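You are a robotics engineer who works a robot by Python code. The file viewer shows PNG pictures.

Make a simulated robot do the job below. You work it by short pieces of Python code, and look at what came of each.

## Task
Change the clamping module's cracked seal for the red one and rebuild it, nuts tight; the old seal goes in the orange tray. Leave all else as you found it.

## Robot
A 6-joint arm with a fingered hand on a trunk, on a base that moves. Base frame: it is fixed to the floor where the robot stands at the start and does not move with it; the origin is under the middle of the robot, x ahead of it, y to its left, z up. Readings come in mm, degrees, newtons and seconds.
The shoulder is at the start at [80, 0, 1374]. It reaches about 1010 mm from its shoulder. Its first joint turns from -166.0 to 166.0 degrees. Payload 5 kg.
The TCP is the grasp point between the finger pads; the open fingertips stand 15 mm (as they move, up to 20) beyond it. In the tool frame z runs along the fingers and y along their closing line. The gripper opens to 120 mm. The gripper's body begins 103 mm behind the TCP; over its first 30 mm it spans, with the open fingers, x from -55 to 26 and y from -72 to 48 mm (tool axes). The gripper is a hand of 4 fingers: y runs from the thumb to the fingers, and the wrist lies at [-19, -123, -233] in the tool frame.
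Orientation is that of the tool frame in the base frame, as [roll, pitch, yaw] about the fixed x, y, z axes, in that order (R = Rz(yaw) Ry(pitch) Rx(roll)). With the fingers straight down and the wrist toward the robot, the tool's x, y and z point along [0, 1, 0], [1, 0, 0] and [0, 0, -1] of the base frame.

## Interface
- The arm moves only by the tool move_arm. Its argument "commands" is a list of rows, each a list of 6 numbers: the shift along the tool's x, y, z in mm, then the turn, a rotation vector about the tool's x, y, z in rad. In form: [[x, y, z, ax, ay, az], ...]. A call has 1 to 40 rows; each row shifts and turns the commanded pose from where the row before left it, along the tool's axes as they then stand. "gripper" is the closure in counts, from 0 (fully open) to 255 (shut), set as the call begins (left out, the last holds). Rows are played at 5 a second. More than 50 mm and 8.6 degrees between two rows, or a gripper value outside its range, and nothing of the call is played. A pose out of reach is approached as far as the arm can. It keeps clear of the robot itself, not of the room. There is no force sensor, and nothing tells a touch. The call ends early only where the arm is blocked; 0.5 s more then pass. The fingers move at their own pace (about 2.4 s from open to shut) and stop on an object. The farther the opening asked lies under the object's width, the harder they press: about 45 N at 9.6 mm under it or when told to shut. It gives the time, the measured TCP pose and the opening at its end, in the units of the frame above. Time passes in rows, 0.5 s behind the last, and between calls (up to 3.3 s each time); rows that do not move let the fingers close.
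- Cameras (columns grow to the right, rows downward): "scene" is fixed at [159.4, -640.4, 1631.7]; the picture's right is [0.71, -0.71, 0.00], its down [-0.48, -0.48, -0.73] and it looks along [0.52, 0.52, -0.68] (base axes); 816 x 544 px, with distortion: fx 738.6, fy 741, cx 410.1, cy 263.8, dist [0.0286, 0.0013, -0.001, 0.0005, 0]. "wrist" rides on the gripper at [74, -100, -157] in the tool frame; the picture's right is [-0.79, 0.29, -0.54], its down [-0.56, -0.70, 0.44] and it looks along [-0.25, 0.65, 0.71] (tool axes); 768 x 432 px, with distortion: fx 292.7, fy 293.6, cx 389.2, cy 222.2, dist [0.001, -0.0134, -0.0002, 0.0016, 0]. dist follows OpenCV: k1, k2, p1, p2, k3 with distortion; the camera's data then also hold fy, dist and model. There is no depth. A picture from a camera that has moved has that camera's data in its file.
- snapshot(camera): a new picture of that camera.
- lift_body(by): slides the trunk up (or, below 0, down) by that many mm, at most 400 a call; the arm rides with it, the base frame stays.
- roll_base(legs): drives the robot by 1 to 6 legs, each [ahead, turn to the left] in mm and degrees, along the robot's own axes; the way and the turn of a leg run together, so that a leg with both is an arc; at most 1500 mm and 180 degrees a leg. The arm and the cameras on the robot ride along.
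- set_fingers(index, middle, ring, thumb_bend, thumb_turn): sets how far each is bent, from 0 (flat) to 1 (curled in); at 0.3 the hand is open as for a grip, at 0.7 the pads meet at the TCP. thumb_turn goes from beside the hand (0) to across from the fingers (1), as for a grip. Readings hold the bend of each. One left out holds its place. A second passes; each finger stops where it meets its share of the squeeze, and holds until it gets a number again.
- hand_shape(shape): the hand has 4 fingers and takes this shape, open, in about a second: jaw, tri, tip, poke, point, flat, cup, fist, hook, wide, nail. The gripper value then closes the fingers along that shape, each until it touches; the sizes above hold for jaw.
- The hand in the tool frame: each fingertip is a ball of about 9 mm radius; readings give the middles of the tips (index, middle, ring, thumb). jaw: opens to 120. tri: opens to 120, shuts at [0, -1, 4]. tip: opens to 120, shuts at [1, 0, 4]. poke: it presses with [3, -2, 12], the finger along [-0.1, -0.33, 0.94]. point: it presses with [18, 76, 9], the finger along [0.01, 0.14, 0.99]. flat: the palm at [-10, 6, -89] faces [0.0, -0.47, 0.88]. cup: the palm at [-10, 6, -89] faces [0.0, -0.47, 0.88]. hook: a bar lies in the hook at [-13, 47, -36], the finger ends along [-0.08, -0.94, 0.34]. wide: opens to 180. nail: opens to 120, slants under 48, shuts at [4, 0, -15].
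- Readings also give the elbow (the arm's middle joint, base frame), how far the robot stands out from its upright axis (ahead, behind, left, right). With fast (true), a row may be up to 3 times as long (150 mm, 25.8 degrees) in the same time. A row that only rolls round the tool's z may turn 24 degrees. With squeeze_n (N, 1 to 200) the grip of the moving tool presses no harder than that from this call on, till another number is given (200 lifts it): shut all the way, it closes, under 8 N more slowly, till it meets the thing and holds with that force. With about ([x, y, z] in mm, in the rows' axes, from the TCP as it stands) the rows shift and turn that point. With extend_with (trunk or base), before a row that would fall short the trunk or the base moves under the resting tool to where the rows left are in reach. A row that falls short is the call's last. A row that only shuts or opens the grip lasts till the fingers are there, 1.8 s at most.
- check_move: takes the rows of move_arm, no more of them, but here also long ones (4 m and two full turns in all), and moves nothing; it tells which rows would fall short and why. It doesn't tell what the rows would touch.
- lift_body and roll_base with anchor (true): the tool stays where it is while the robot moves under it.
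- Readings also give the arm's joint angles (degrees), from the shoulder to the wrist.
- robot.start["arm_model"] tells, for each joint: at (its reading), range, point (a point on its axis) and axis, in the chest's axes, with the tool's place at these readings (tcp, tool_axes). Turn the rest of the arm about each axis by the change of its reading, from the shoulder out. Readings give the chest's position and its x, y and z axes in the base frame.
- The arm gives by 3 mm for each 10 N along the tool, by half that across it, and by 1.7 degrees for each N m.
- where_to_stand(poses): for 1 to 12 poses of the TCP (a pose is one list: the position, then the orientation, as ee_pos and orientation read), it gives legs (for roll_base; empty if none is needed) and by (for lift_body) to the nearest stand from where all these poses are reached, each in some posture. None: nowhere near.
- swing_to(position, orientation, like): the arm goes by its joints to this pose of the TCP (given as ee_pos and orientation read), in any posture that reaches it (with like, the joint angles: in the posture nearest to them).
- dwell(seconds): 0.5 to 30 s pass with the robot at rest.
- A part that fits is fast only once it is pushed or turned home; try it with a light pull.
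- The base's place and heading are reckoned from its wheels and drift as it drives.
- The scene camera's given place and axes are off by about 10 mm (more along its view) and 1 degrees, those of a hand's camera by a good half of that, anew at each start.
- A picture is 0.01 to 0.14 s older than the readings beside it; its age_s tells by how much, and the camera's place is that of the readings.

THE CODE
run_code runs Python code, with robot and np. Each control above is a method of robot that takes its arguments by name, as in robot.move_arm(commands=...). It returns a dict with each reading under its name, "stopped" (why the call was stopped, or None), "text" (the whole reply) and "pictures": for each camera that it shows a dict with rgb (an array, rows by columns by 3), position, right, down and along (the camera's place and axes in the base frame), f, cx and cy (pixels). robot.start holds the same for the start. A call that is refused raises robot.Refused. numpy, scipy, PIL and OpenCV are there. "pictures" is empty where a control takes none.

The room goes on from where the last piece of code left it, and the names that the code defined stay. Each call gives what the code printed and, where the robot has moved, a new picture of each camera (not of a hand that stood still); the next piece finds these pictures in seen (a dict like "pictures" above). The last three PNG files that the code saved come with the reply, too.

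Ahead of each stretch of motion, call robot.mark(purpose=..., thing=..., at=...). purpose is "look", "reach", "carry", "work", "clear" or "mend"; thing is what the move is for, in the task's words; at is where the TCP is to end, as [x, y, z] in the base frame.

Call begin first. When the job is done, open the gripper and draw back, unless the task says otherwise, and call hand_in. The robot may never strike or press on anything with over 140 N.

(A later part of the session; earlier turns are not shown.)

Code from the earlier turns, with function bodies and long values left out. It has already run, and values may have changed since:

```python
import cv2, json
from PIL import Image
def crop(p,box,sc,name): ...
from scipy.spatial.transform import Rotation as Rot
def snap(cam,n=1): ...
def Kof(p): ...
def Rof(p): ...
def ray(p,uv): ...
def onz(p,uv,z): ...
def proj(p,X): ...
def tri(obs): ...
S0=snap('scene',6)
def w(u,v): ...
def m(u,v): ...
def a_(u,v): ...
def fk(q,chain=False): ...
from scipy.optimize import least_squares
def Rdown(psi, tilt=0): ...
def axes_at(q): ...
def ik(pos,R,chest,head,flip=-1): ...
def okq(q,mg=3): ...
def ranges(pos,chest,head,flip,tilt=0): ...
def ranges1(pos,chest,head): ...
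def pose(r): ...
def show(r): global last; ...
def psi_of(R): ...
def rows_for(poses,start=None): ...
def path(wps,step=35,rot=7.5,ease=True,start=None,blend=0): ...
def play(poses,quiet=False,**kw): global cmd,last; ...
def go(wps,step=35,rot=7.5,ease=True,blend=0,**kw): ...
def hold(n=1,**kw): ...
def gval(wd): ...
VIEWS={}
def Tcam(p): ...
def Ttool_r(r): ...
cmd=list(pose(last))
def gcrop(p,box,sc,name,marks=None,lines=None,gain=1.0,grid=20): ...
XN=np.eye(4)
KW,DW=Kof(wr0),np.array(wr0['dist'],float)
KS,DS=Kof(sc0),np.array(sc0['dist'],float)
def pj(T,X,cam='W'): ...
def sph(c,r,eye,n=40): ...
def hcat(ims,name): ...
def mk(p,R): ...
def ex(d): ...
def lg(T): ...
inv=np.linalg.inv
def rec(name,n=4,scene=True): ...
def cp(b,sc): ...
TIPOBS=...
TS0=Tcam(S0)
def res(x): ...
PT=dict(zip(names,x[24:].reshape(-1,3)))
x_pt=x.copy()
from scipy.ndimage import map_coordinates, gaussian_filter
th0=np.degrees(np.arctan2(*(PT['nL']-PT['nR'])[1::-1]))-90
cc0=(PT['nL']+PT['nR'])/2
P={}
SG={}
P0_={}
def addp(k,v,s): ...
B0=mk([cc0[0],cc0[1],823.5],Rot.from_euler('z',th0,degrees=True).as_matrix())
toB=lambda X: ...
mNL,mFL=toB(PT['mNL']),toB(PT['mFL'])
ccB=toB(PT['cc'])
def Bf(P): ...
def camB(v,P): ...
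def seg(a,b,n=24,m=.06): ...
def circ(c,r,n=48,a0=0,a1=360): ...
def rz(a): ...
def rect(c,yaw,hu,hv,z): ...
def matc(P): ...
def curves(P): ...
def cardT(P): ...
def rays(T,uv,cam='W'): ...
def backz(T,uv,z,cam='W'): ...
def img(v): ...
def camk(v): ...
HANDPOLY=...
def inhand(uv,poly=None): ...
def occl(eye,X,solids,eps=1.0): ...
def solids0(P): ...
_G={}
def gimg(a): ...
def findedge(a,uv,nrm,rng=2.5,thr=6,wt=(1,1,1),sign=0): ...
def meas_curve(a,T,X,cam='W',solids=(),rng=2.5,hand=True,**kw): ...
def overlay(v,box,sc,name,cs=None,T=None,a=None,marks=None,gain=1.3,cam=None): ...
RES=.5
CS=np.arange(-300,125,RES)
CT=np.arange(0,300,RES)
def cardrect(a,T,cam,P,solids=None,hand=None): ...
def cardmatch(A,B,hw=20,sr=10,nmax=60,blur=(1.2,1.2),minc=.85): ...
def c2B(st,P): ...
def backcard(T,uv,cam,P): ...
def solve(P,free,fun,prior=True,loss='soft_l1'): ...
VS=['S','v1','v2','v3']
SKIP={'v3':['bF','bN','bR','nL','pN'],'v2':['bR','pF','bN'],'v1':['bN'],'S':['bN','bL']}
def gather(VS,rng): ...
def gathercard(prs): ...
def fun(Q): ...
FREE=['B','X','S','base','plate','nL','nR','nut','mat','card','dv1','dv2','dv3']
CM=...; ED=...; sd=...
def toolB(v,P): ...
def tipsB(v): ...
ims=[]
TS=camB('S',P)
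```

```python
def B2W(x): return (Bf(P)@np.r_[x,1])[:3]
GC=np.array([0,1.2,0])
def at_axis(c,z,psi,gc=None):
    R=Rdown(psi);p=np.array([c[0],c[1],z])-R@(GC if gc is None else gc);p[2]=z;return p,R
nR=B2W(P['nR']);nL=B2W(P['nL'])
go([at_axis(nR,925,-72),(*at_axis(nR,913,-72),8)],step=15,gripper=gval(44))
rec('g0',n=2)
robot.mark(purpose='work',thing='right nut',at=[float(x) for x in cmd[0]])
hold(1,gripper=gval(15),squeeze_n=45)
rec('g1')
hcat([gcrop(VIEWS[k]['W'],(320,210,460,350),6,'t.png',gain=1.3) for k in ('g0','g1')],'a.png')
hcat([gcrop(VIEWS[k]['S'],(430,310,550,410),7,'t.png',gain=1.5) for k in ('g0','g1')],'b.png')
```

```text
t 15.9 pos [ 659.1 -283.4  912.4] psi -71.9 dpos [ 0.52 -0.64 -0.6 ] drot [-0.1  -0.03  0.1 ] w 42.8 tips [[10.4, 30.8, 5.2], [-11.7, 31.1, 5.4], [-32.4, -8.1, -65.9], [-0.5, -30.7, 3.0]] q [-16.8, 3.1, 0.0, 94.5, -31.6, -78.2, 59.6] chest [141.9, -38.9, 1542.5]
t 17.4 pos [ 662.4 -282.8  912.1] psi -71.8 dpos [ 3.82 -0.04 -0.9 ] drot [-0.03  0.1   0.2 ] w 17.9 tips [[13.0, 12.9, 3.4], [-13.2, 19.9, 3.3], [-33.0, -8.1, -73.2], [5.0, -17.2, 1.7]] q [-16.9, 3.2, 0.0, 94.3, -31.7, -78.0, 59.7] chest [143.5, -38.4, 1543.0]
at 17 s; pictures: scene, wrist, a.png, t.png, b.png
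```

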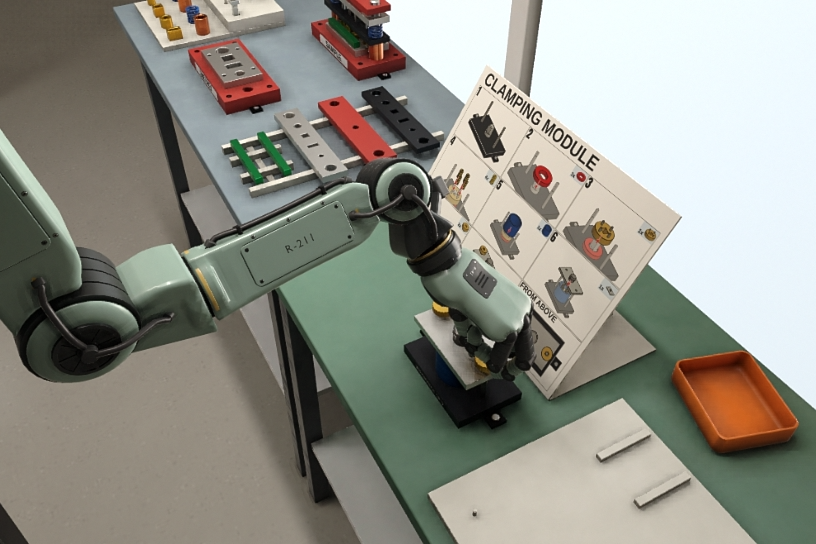

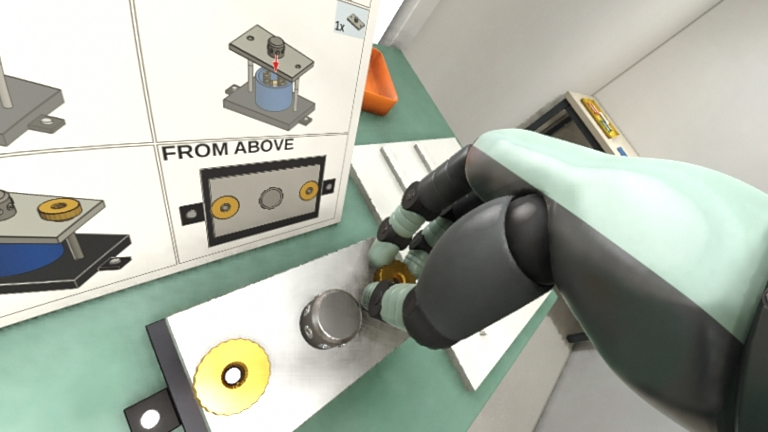

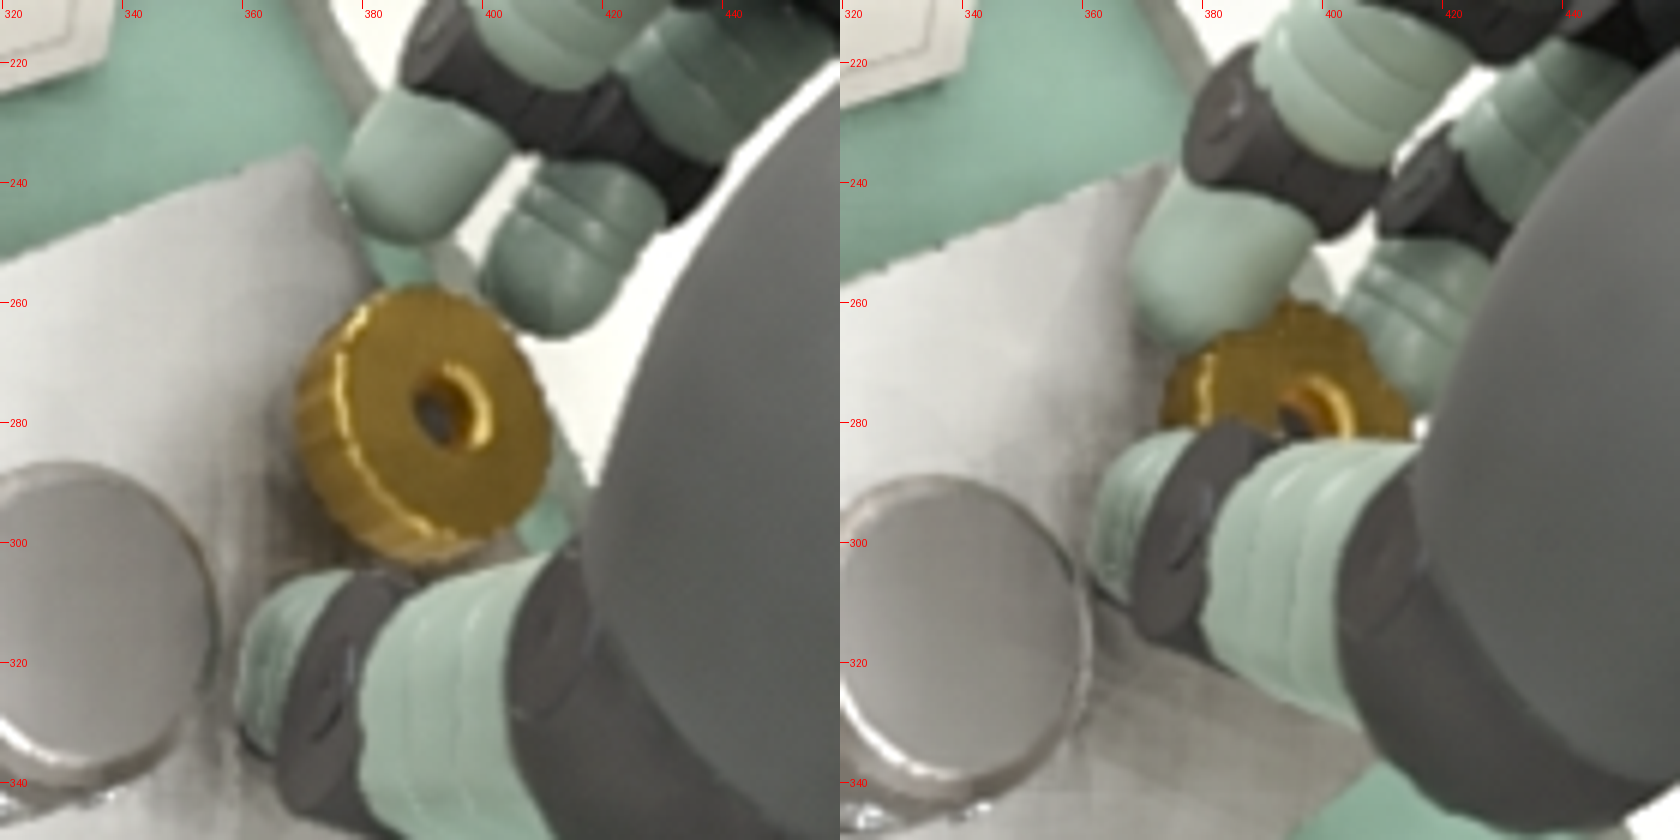

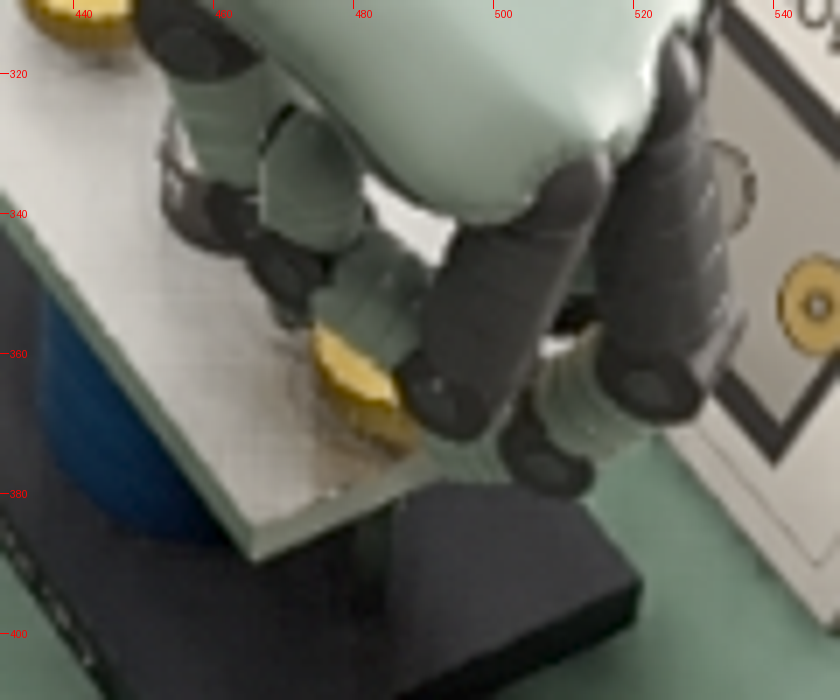

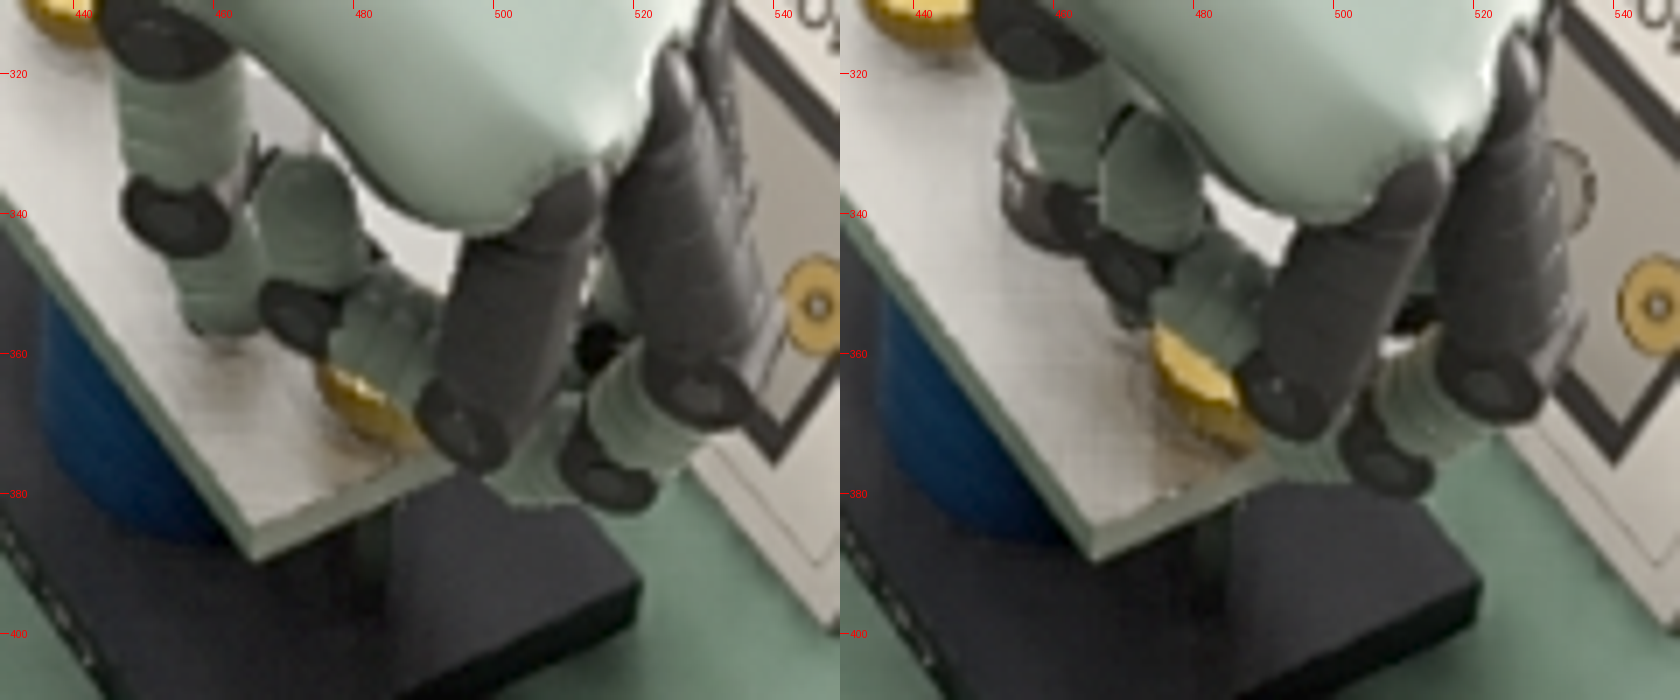

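```python
def turn(c,z0,z1,a0,a1,rate=7.5,gc=None,ease=True):
    n=int(np.ceil(abs(a1-a0)/rate+(1 if ease else 0)));w_=np.ones(n)
    if ease and n>2: w_[0]=w_[-1]=.5
    t=np.cumsum(w_)/w_.sum()
    return [at_axis(c,z0+(z1-z0)*s,a0+(a1-a0)*s,gc) for s in t]
ps=turn(nR,913,913.3,-72,26)
print(robot.check_move(commands=rows_for(ps))['text'])
play(ps)
rec('g2')
hcat([gcrop(VIEWS[k]['W'],(320,210,460,350),6,'a.png',gain=1.3) for k in ('g1','g2')],'a.png')
```

```text
every row is in reach
fingertips at the last pose, as now bent (base frame): [[664.0, -269.0, 909.0], [682.0, -289.0, 908.0], [666.0, -319.0, 986.0], [641.0, -289.0, 911.0]]
t 20.8 pos [ 655.  -280.7  912.6] psi 26.2 dpos [-2.87  3.73 -0.7 ] drot [0.18 0.09 0.2 ] w 20.2 tips [[11.7, 12.5, 2.9], [-10.6, 20.9, 5.4], [-32.6, -5.2, -77.5], [0.0, -19.0, 1.9]] q [8.5, 8.4, 0.0, 87.9, 33.6, -80.7, -65.8] chest [140.6, -37.6, 1542.2]
at 21 s; pictures: scene, wrist, a.png
```

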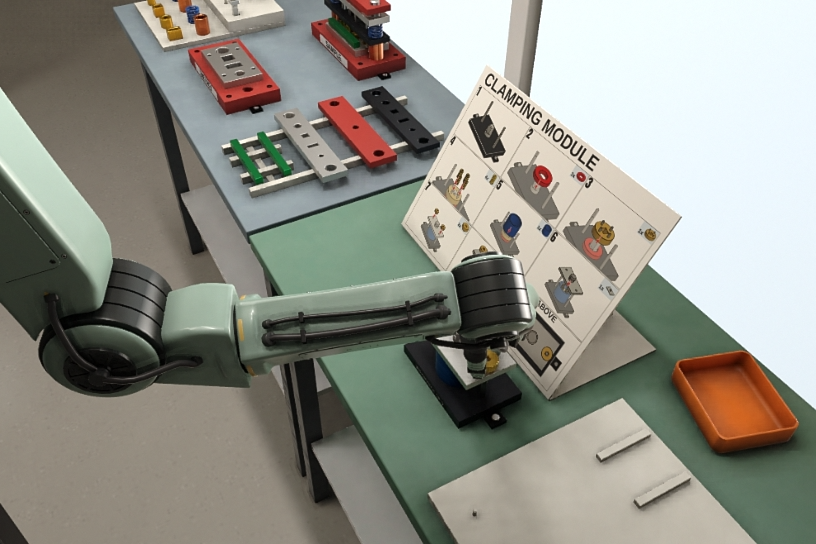

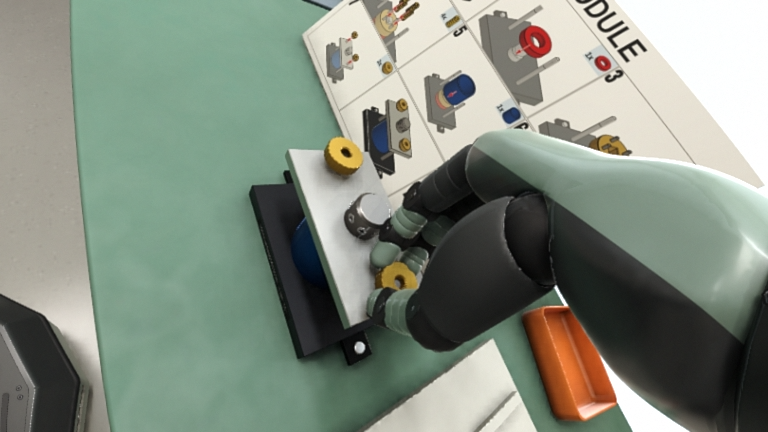

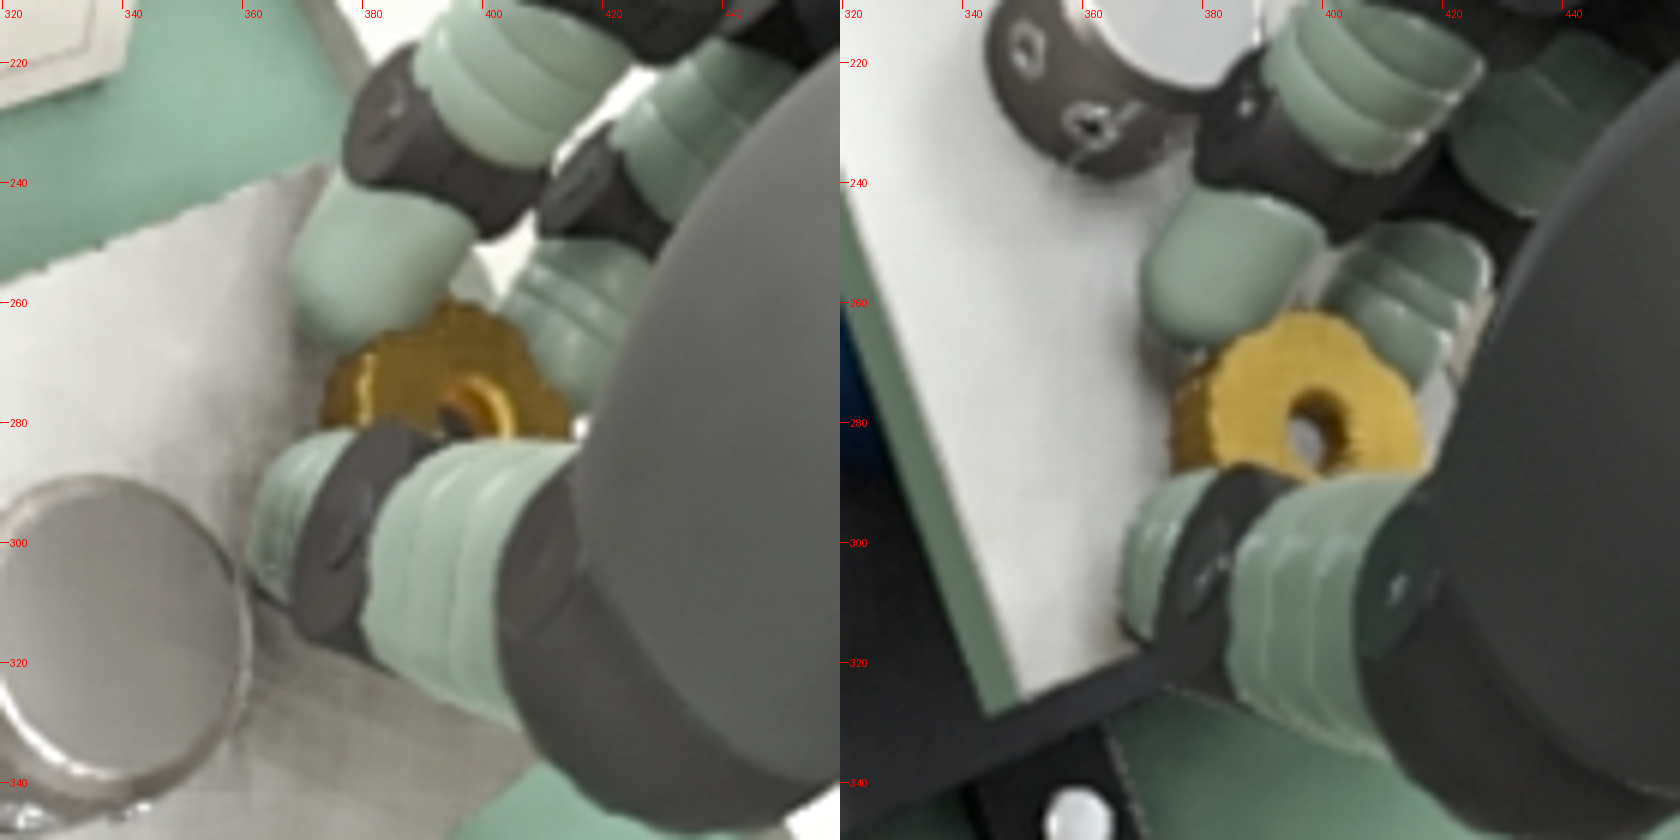

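```python
hold(1,gripper=gval(42))
rec('g3')
# card mosaic for localising
REFS={v:cardrect(img(v),camB(v,P),camk(v),P) for v in ('S','v2','v3')}
STATIC=['bN','bR','bF','bL','mN','mR','mF','mL']
SOL=None;CSOL=None
def locate(v,edges=STATIC,solids=None,csol=None,hand=True,verbose=True,sig=(3,3,3,.5,.5,.5)):
    addp('d'+v,np.zeros(6),list(sig));a=img(v);cs=curves(P)
    so=solids if solids is not None else (SOL if SOL is not None else solids0(P))
    for it,rng in enumerate((4,2,1.5)):
        T=camB(v,P);R=cardrect(a,T,'W',P,csol if csol is not None else CSOL,None if hand is True else hand);pts3=[];uv=[]
        for rf in REFS:
            mt=cardmatch(REFS[rf],R,blur=(1,2.2) if rf=='S' else (1.3,1.3),sr=16 if it==0 else 6,nmax=40)
            if len(mt): pts3.append(c2B(mt[:,:2],P));uv.append(pj(T,c2B(mt[:,2:],P)))
        E=[(k,*meas_curve(a,T,cs[k],'W',so,rng,hand)) for k in edges] if it or not pts3 else []
        if pts3: pts3=np.concatenate(pts3);uv=np.concatenate(uv)
        def f(Q):
            T=camB(v,Q);r=[((pj(T,cs[k][i])-q)*n).sum(1)/.4 for k,i,q,n in E if len(i)>2]
            if len(pts3): r.append((pj(T,pts3)-uv).ravel()/.4)
            return r
        sd,s=solve(P,['d'+v],f)
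    if verbose: print(v,'d',P['d'+v],'sd',sd['d'+v][:3],'n',len(pts3),sum(len(e[1]) for e in E),'med',np.round(np.median(abs(s.fun))*.4,2))
    return camB(v,P)
def fitcirc(vs,c,r,fix=(),rngs=(3,1.5,1.2),a0=0,a1=360,solids=(),hand=True,extra=(),n=60,**kw):
    """circle (x,y,z,r) in the bench frame seen in views vs (name or (img,T,cam))"""
    Q={'c':np.array([*c,r],float)};P0_['c']=Q['c'].copy();SG['c']=np.array([.001 if i in fix else 10 for i in range(4)])
    vs=[(img(v),camB(v,P),camk(v)) if isinstance(v,str) else v for v in vs]
    def cv(Q): return [circ(Q['c'],Q['c'][3],n,a0,a1)]+[circ(Q['c'][:3]+[0,0,dz],rr,24) for rr,dz in extra]
    for rng in rngs:
        E=[(T,cam,j,*meas_curve(a,T,X,cam,solids,rng,hand,**kw)) for a,T,cam in vs for j,X in enumerate(cv(Q))]
        def f(Q):
            cs=cv(Q);return [((pj(T,cs[j][i],cam)-q)*nn).sum(1)/.35 for T,cam,j,i,q,nn in E if len(i)]
        sd,s=solve(Q,['c'],f)
    fitcirc.E=E;fitcirc.info=(sum(len(e[3]) for e in E),round(float(np.median(abs(s.fun))*.35),2),sd['c'])
    return Q['c']
for v in ('g0','g1','g2','g3'): locate(v)
HP44=np.array([[374,240],[382,205],[405,165],[470,125],[520,118],[770,160],[770,440],[640,440],[545,300],[470,375],[400,392],[350,350],[356,310],[385,302],[414,298],[420,270],[402,268],[394,252],[380,252]],np.float32)
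for v in ('g0','g3'): print(v,fitcirc([v],P['nR'],14.75,fix=(0,1,3),hand=HP44),fitcirc.info,fitcirc([v],P['nR'],14.75,fix=(3,),hand=HP44),fitcirc.info)
hcat([overlay(k,(320,210,460,350),6,'a.png') for k in ('g0','g3')],'a.png')
```

```text
t 22.3 pos [ 659.  -285.8  913.7] psi 26.2 dpos [ 1.13 -1.37  0.4 ] drot [-0.09 -0.04  0.2 ] w 43.5 tips [[11.2, 30.1, 4.2], [-11.2, 29.9, 5.7], [-32.4, -8.0, -66.9], [0.4, -32.3, 2.5]] q [8.6, 8.9, 0.0, 87.6, 33.5, -80.5, -65.9] chest [143.2, -38.2, 1542.2]
g0 d [ 0.62 -1.97  0.08  0.08  0.02 -0.19] sd [0.04 0.08 0.09] n 117 71 med 0.05
g1 d [ 3.77 -2.07  0.52  0.03  0.03 -0.31] sd [0.04 0.08 0.09] n 116 77 med 0.06
g2 d [ 6.42 -2.64  0.35 -0.36  0.16 -0.15] sd [0.11 0.08 0.19] n 62 58 med 0.12
g3 d [ 0.47 -1.22 -0.88 -0.4  -0.16 -0.02] sd [0.1  0.07 0.19] n 67 58 med 0.14
g0 [  0.37 -53.75  88.65  14.75] (44, 0.24, array([0.  , 0.  , 0.09, 0.  ])) [ -0.06 -58.67  83.8   14.75] (52, 0.17, array([0.06, 0.4 , 0.5 , 0.  ]))
g3 [  0.37 -53.75  87.81  14.75] (53, 0.2, array([0.  , 0.  , 0.08, 0.  ])) [ -0.98 -53.77  89.35  14.75] (51, 0.19, array([0.37, 0.08, 0.46, 0.  ]))
at 22 s; pictures: scene, wrist, a.png
```

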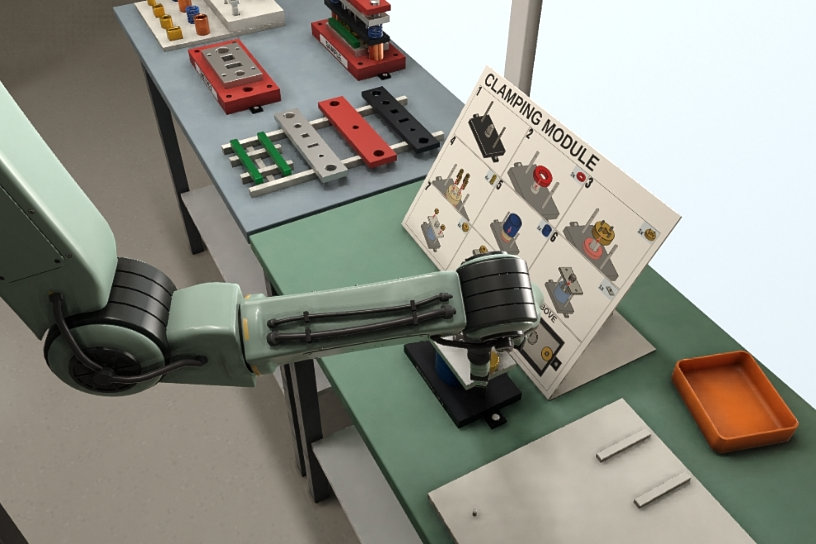

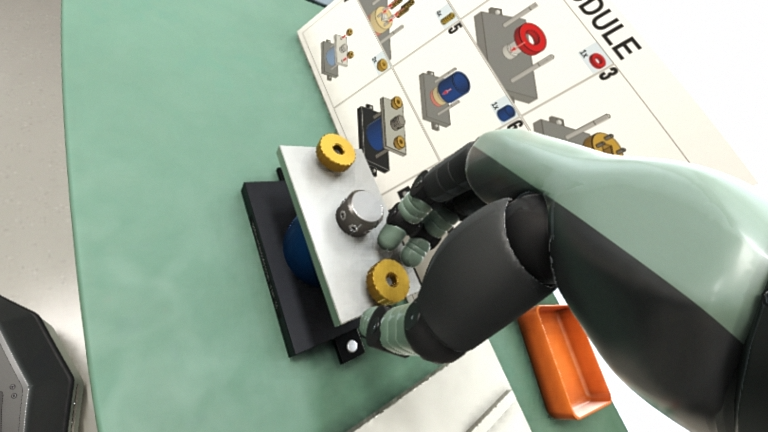

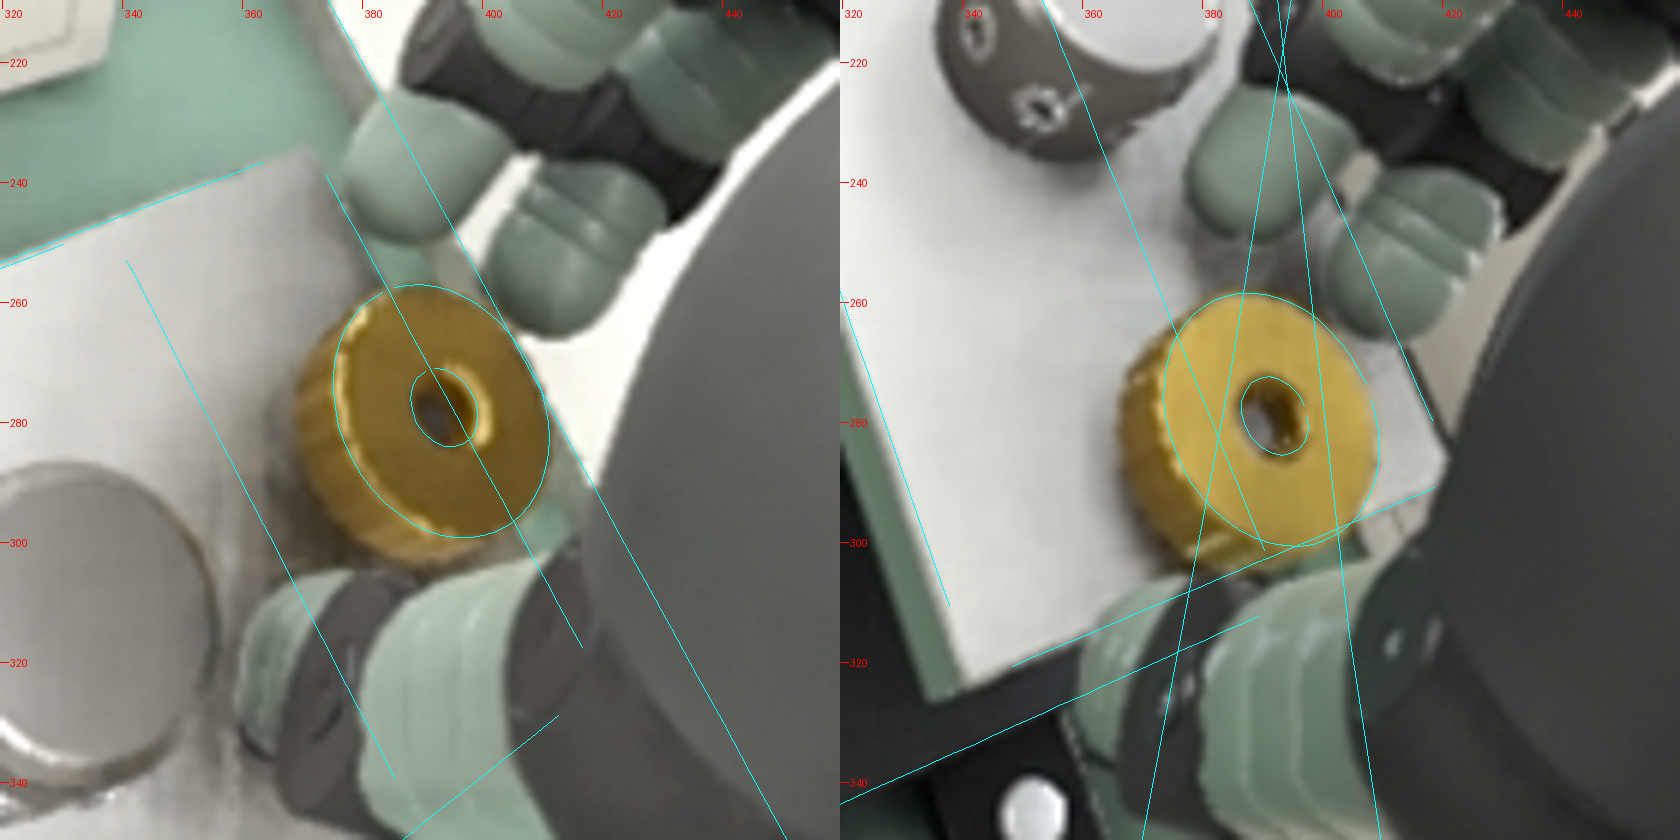

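```python
for v in ('g0','g3'): SG['d'+v]=np.array([.6,.6,.6,.1,.1,.1])
VS=['S','v1','v2','v3','g0','g3']
SKIP.update({'g0':['bF','bN','bR','pN','nL'],'g3':['bN','nR','nRh','bF']})
FREE=['B','X','S','base','plate','nL','nR','nut','mat','card']+['d'+v for v in VS[1:]]
for it,rng in enumerate((2,1.5)):
    ED=gather(VS,rng);CM=gathercard([('S','v1'),('S','v2'),('S','v3'),('v2','v1'),('v2','v3'),('v3','g0'),('S','g3'),('v3','g3'),('v2','g3')])
    sd,s=solve(P,FREE,fun);print(it,np.sqrt(np.mean(s.fun**2)),[len(c[2]) for c in CM])
for k in FREE: print(k,P[k],'+-',sd[k])
print((XN@ex(P['X']))[:3,3])
print([np.round(np.std(r)*.35,2) for r in fun(P)[len(ED):]])
for (v,k,i,q,n),r in zip(ED,fun(P)):
    if v[0]=='g': print(v,k,len(i),'%.2f/%.2f'%(np.median(r)*.45,r.std()*.45),end=' | ')
for k in ('nL','nR'): print(k,B2W(P[k]))
for v in ('g0','g3'): print(v,fitcirc([v],P['nR'],14.75,fix=(0,1,3),hand=HP44),fitcirc.info,(inv(toolB(v,P))@np.r_[P['nR'],1])[:3])
REFS={v:cardrect(img(v),camB(v,P),camk(v),P) for v in ('S','v2','v3')}
hcat([overlay(k,(350,245,430,315),10,'a.png',cs=[]) for k in ('g0','g3')],'a.png')
```

```text
0 0.5840416001347921 [40, 59, 59, 38, 55, 57, 60, 9, 15]
1 0.5393778063917996 [40, 59, 59, 38, 55, 56, 60, 9, 15]
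B [-2.19  0.33  0.74  0.01  0.03  0.31] +- [1.76 0.56 2.11 0.09 0.08 0.2 ]
X [-0.77  3.57 -1.85  0.44  0.33 -0.51] +- [0.68 0.71 1.1  0.12 0.1  0.14]
S [-2.95 -0.74 -1.06  0.03  0.36 -0.39] +- [1.96 1.5  2.77 0.07 0.13 0.13]
base [49.61 74.43 12.5 ] +- [1.7  0.24 1.82]
plate [ 0.18 -0.29 -0.15 37.64 67.45 72.97  6.  ] +- [1.68 0.09 0.11 0.12 0.21 1.81 2.  ]
nL [ 1.01 53.6  88.35] +- [1.68 0.2  1.82]
nR [  0.29 -53.78  88.45] +- [1.68 0.2  1.82]
nut [14.78  4.51] +- [0.05 0.03]
mat [-134.11 -140.52   -0.55  298.87  248.88    8.44] +- [1.74 0.5  0.1  0.92 0.82 1.81]
card [77.89 -0.19 29.85] +- [1.93 0.12 0.06]
dv1 [ 0.6  -0.26 -0.39  0.08  0.11  0.03] +- [0.5  0.51 0.36 0.06 0.06 0.05]
dv2 [-0.24  0.46  0.12  0.08 -0.2   0.03] +- [0.31 0.31 0.3  0.05 0.05 0.05]
dv3 [-0.19  1.14  0.27 -0.05  0.05  0.11] +- [0.39 0.37 0.29 0.06 0.06 0.05]
dg0 [ 0.19 -1.17  0.35  0.01  0.05 -0.11] +- [0.41 0.38 0.31 0.07 0.07 0.05]
dg3 [-0.15 -0.19 -0.33 -0.16 -0.04 -0.1 ] +- [0.52 0.54 0.32 0.08 0.07 0.05]
[  73.08 -103.93 -156.33]
[np.float64(0.1), np.float64(0.11), np.float64(0.08), np.float64(0.04), np.float64(0.04), np.float64(0.52), np.float64(0.1), np.float64(0.04), np.float64(0.05), np.float64(0.09)]
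g0 bL 15 0.09/0.57 | g0 pR 3 0.83/0.33 | g0 pF 24 0.02/0.27 | g0 pL 10 -0.03/0.20 | g0 mN 19 0.06/0.06 | g0 mF 29 0.05/0.08 | g0 mL 8 0.06/0.09 | g0 nLh 10 0.17/0.36 | g0 nR 18 0.10/0.43 | g0 nRh 19 -0.32/0.42 | g3 bR 8 0.01/0.41 | g3 bL 8 0.01/0.16 | g3 pN 24 0.00/0.12 | g3 pF 9 0.24/0.19 | g3 pL 9 0.01/0.12 | g3 mF 11 0.03/0.06 | g3 mL 7 -0.09/0.26 | g3 nL 48 -0.01/0.35 | g3 nLh 20 0.01/0.45 | nL [ 688.99 -181.19  912.59]
nR [ 658.46 -284.15  912.68]
g0 [  0.29 -53.78  88.81  14.75] (43, 0.27, array([0. , 0. , 0.1, 0. ])) [-0.74  2.45 -0.03]
g3 [  0.29 -53.78  88.77  14.75] (52, 0.21, array([0.  , 0.  , 0.07, 0.  ])) [0.14 0.84 0.96]
at 22 s; pictures: a.png
```

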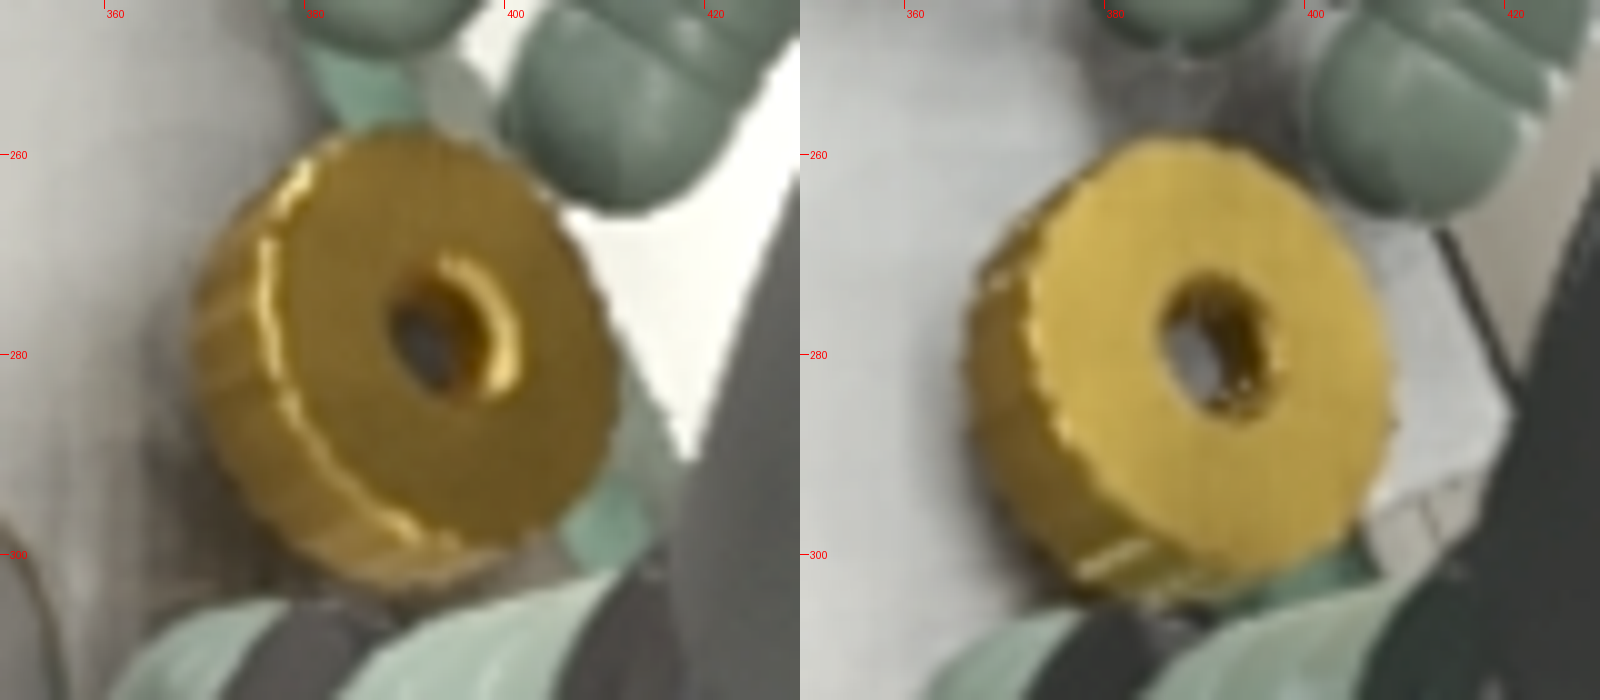

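```python
nR=B2W(P['nR']);nL=B2W(P['nL'])
play(turn(nR,913.3,912.5,26,-72,rate=8.4))
rec('g4');locate('g4')
for v in ('g0','g4'): print(v,fitcirc([v],P['nR'],14.75,fix=(0,1,3),hand=HP44),fitcirc.info,(inv(toolB(v,P))@np.r_[P['nR'],1])[:3])
def rectz(v,c,z,h=22,res=.06,T=None,a=None,cam=None):
    T=camB(v,P) if T is None else T;g=np.arange(-h,h,res);vv,uu=np.meshgrid(-g,-g)
    uv=pj(T,np.c_[uu.ravel()+c[0],vv.ravel()+c[1],np.full(uu.size,z)],cam or camk(v)).astype(np.float32)
    return Image.fromarray(cv2.remap(img(v) if a is None else a,uv[:,0].reshape(uu.shape),uv[:,1].reshape(uu.shape),cv2.INTER_CUBIC))
hcat([rectz(v,P['nR'],88.5) for v in ('g0','g4')],'a.png')
hcat([gcrop(VIEWS[k]['S'],(460,340,510,390),14,'b.png',gain=1.5) for k in ('g0','g4')],'b.png')
```

```text
t 25.3 pos [ 659.3 -284.4  911.4] psi -72.1 dpos [ 1.21 -1.39 -1.1 ] drot [ 0.16  0.16 -0.1 ] w 43.8 tips [[11.2, 30.1, 4.2], [-11.2, 29.9, 5.7], [-33.1, -8.1, -66.2], [0.4, -32.3, 2.5]] q [-16.8, 3.1, 0.0, 94.5, -31.6, -78.3, 59.8] chest [143.7, -38.4, 1542.2]
g4 d [ 0.74 -1.78  0.3   0.13  0.1   0.05] sd [0.04 0.08 0.09] n 117 71 med 0.06
g0 [  0.29 -53.78  88.81  14.75] (43, 0.27, array([0. , 0. , 0.1, 0. ])) [-0.74  2.45 -0.03]
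g4 [  0.29 -53.78  89.04  14.75] (46, 0.27, array([0.  , 0.  , 0.09, 0.  ])) [-0.73  2.98 -0.49]
at 25 s; pictures: scene, wrist, a.png, b.png
```

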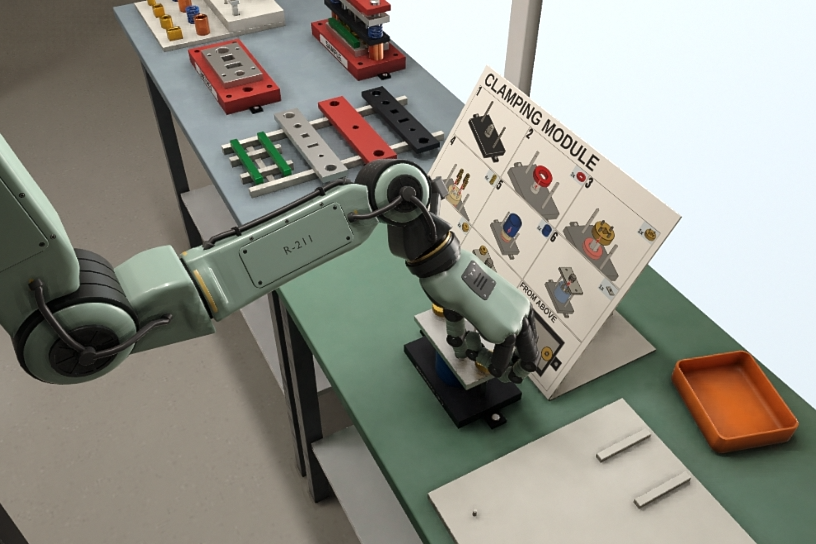

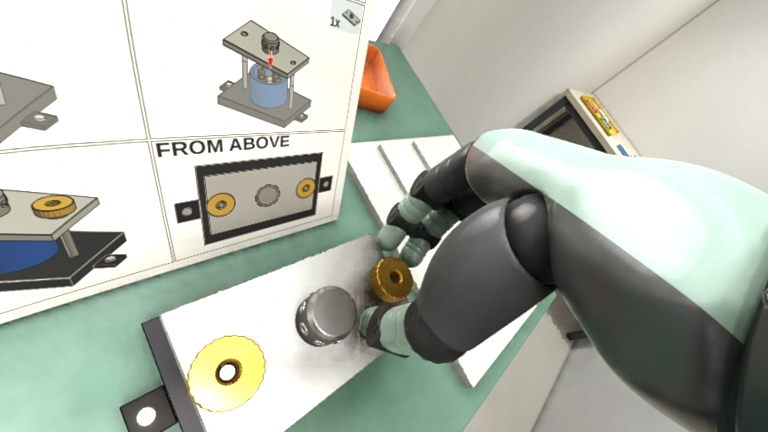

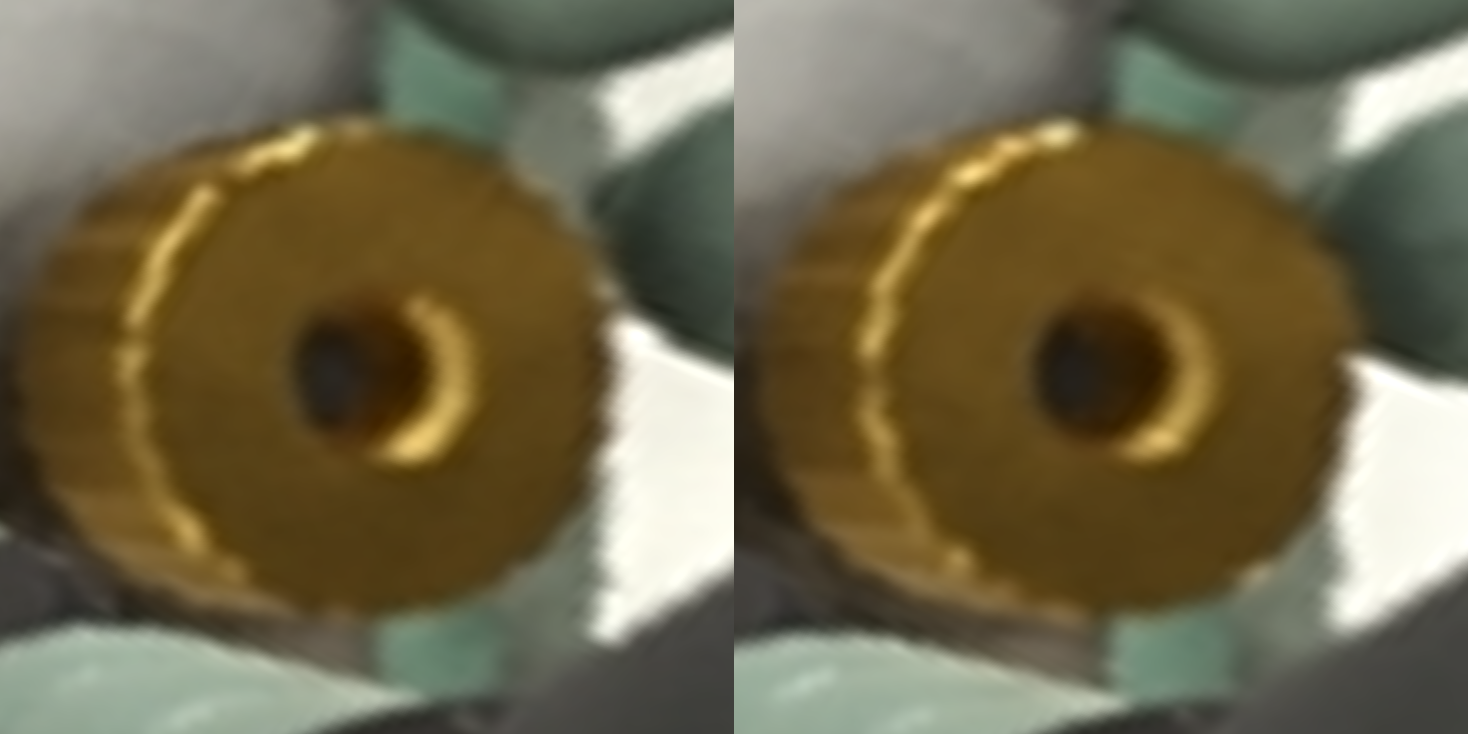

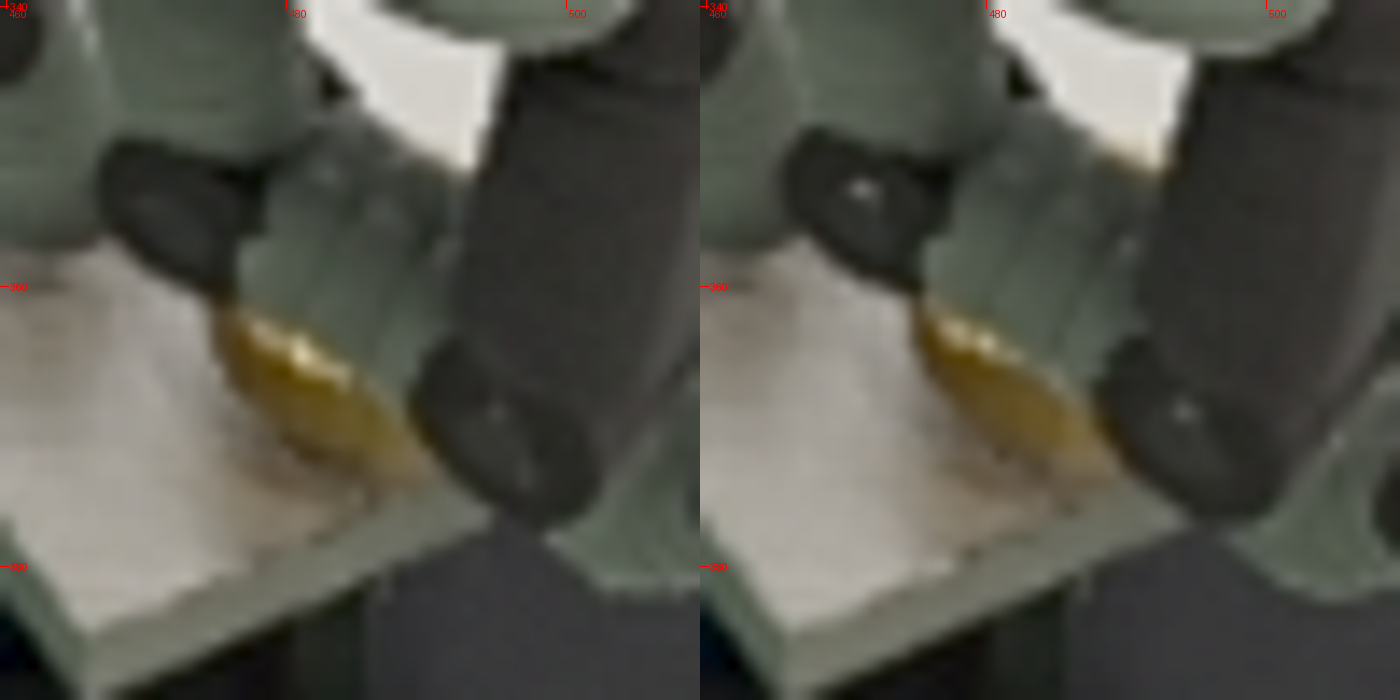

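```python
GC=np.array([0.6,1.2,0])
cR=nR-np.array([0.1,1.5,0])
play([at_axis(cR,912.8,-72)],gripper=gval(34))
hold(1,gripper=gval(18),squeeze_n=15)
rec('h1',n=2,scene=False);locate('h1')
play(turn(nR-[0,.5,0],912.8,914.5,-72,26))
rec('h2',n=2,scene=False);locate('h2')
hcat([overlay(k,(340,230,440,330),8,'a.png',cs=[circ(P['nR'],14.75),circ(P['nR'],4.5)]) for k in ('h1','h2')],'a.png')
```

```text
t 25.9 pos [ 659.3 -285.8  912.3] psi -71.9 dpos [ 1.88 -1.11 -0.5 ] drot [0.13 0.25 0.1 ] w 37.8 tips [[10.8, 29.5, 5.0], [-10.9, 26.9, 4.0], [-33.1, -8.1, -66.2], [0.2, -28.1, 2.8]] q [-16.4, 3.1, 0.0, 94.7, -31.4, -78.3, 59.2] chest [143.5, -38.6, 1542.2]
t 27.2 pos [ 658.1 -285.5  910.8] psi -71.9 dpos [ 0.68 -0.81 -2.  ] drot [0.06 0.13 0.1 ] w 23.4 tips [[11.4, 19.3, 4.1], [-12.3, 18.9, 3.2], [-33.3, -7.9, -72.4], [0.3, -20.8, 3.1]] q [-16.5, 3.0, 0.0, 94.6, -31.5, -78.2, 59.3] chest [143.4, -38.4, 1542.2]
h1 d [ 0.55 -1.98  0.25  0.17  0.02 -0.07] sd [0.04 0.08 0.09] n 117 70 med 0.05
t 30.5 pos [ 657.9 -286.4  912. ] psi 26.1 dpos [ 0.26 -0.69 -2.5 ] drot [-0.14 -0.18  0.1 ] w 21.2 tips [[12.3, 18.7, 5.7], [-11.3, 18.0, 4.7], [-32.3, -4.6, -77.8], [0.3, -20.8, 3.1]] q [8.8, 8.7, 0.0, 87.6, 33.7, -80.4, -66.0] chest [143.2, -38.7, 1542.2]
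h2 d [ 1.09 -1.03  1.04 -0.31 -0.08  0.42] sd [0.1  0.08 0.2 ] n 67 57 med 0.13
at 30 s; pictures: scene, wrist, a.png
```

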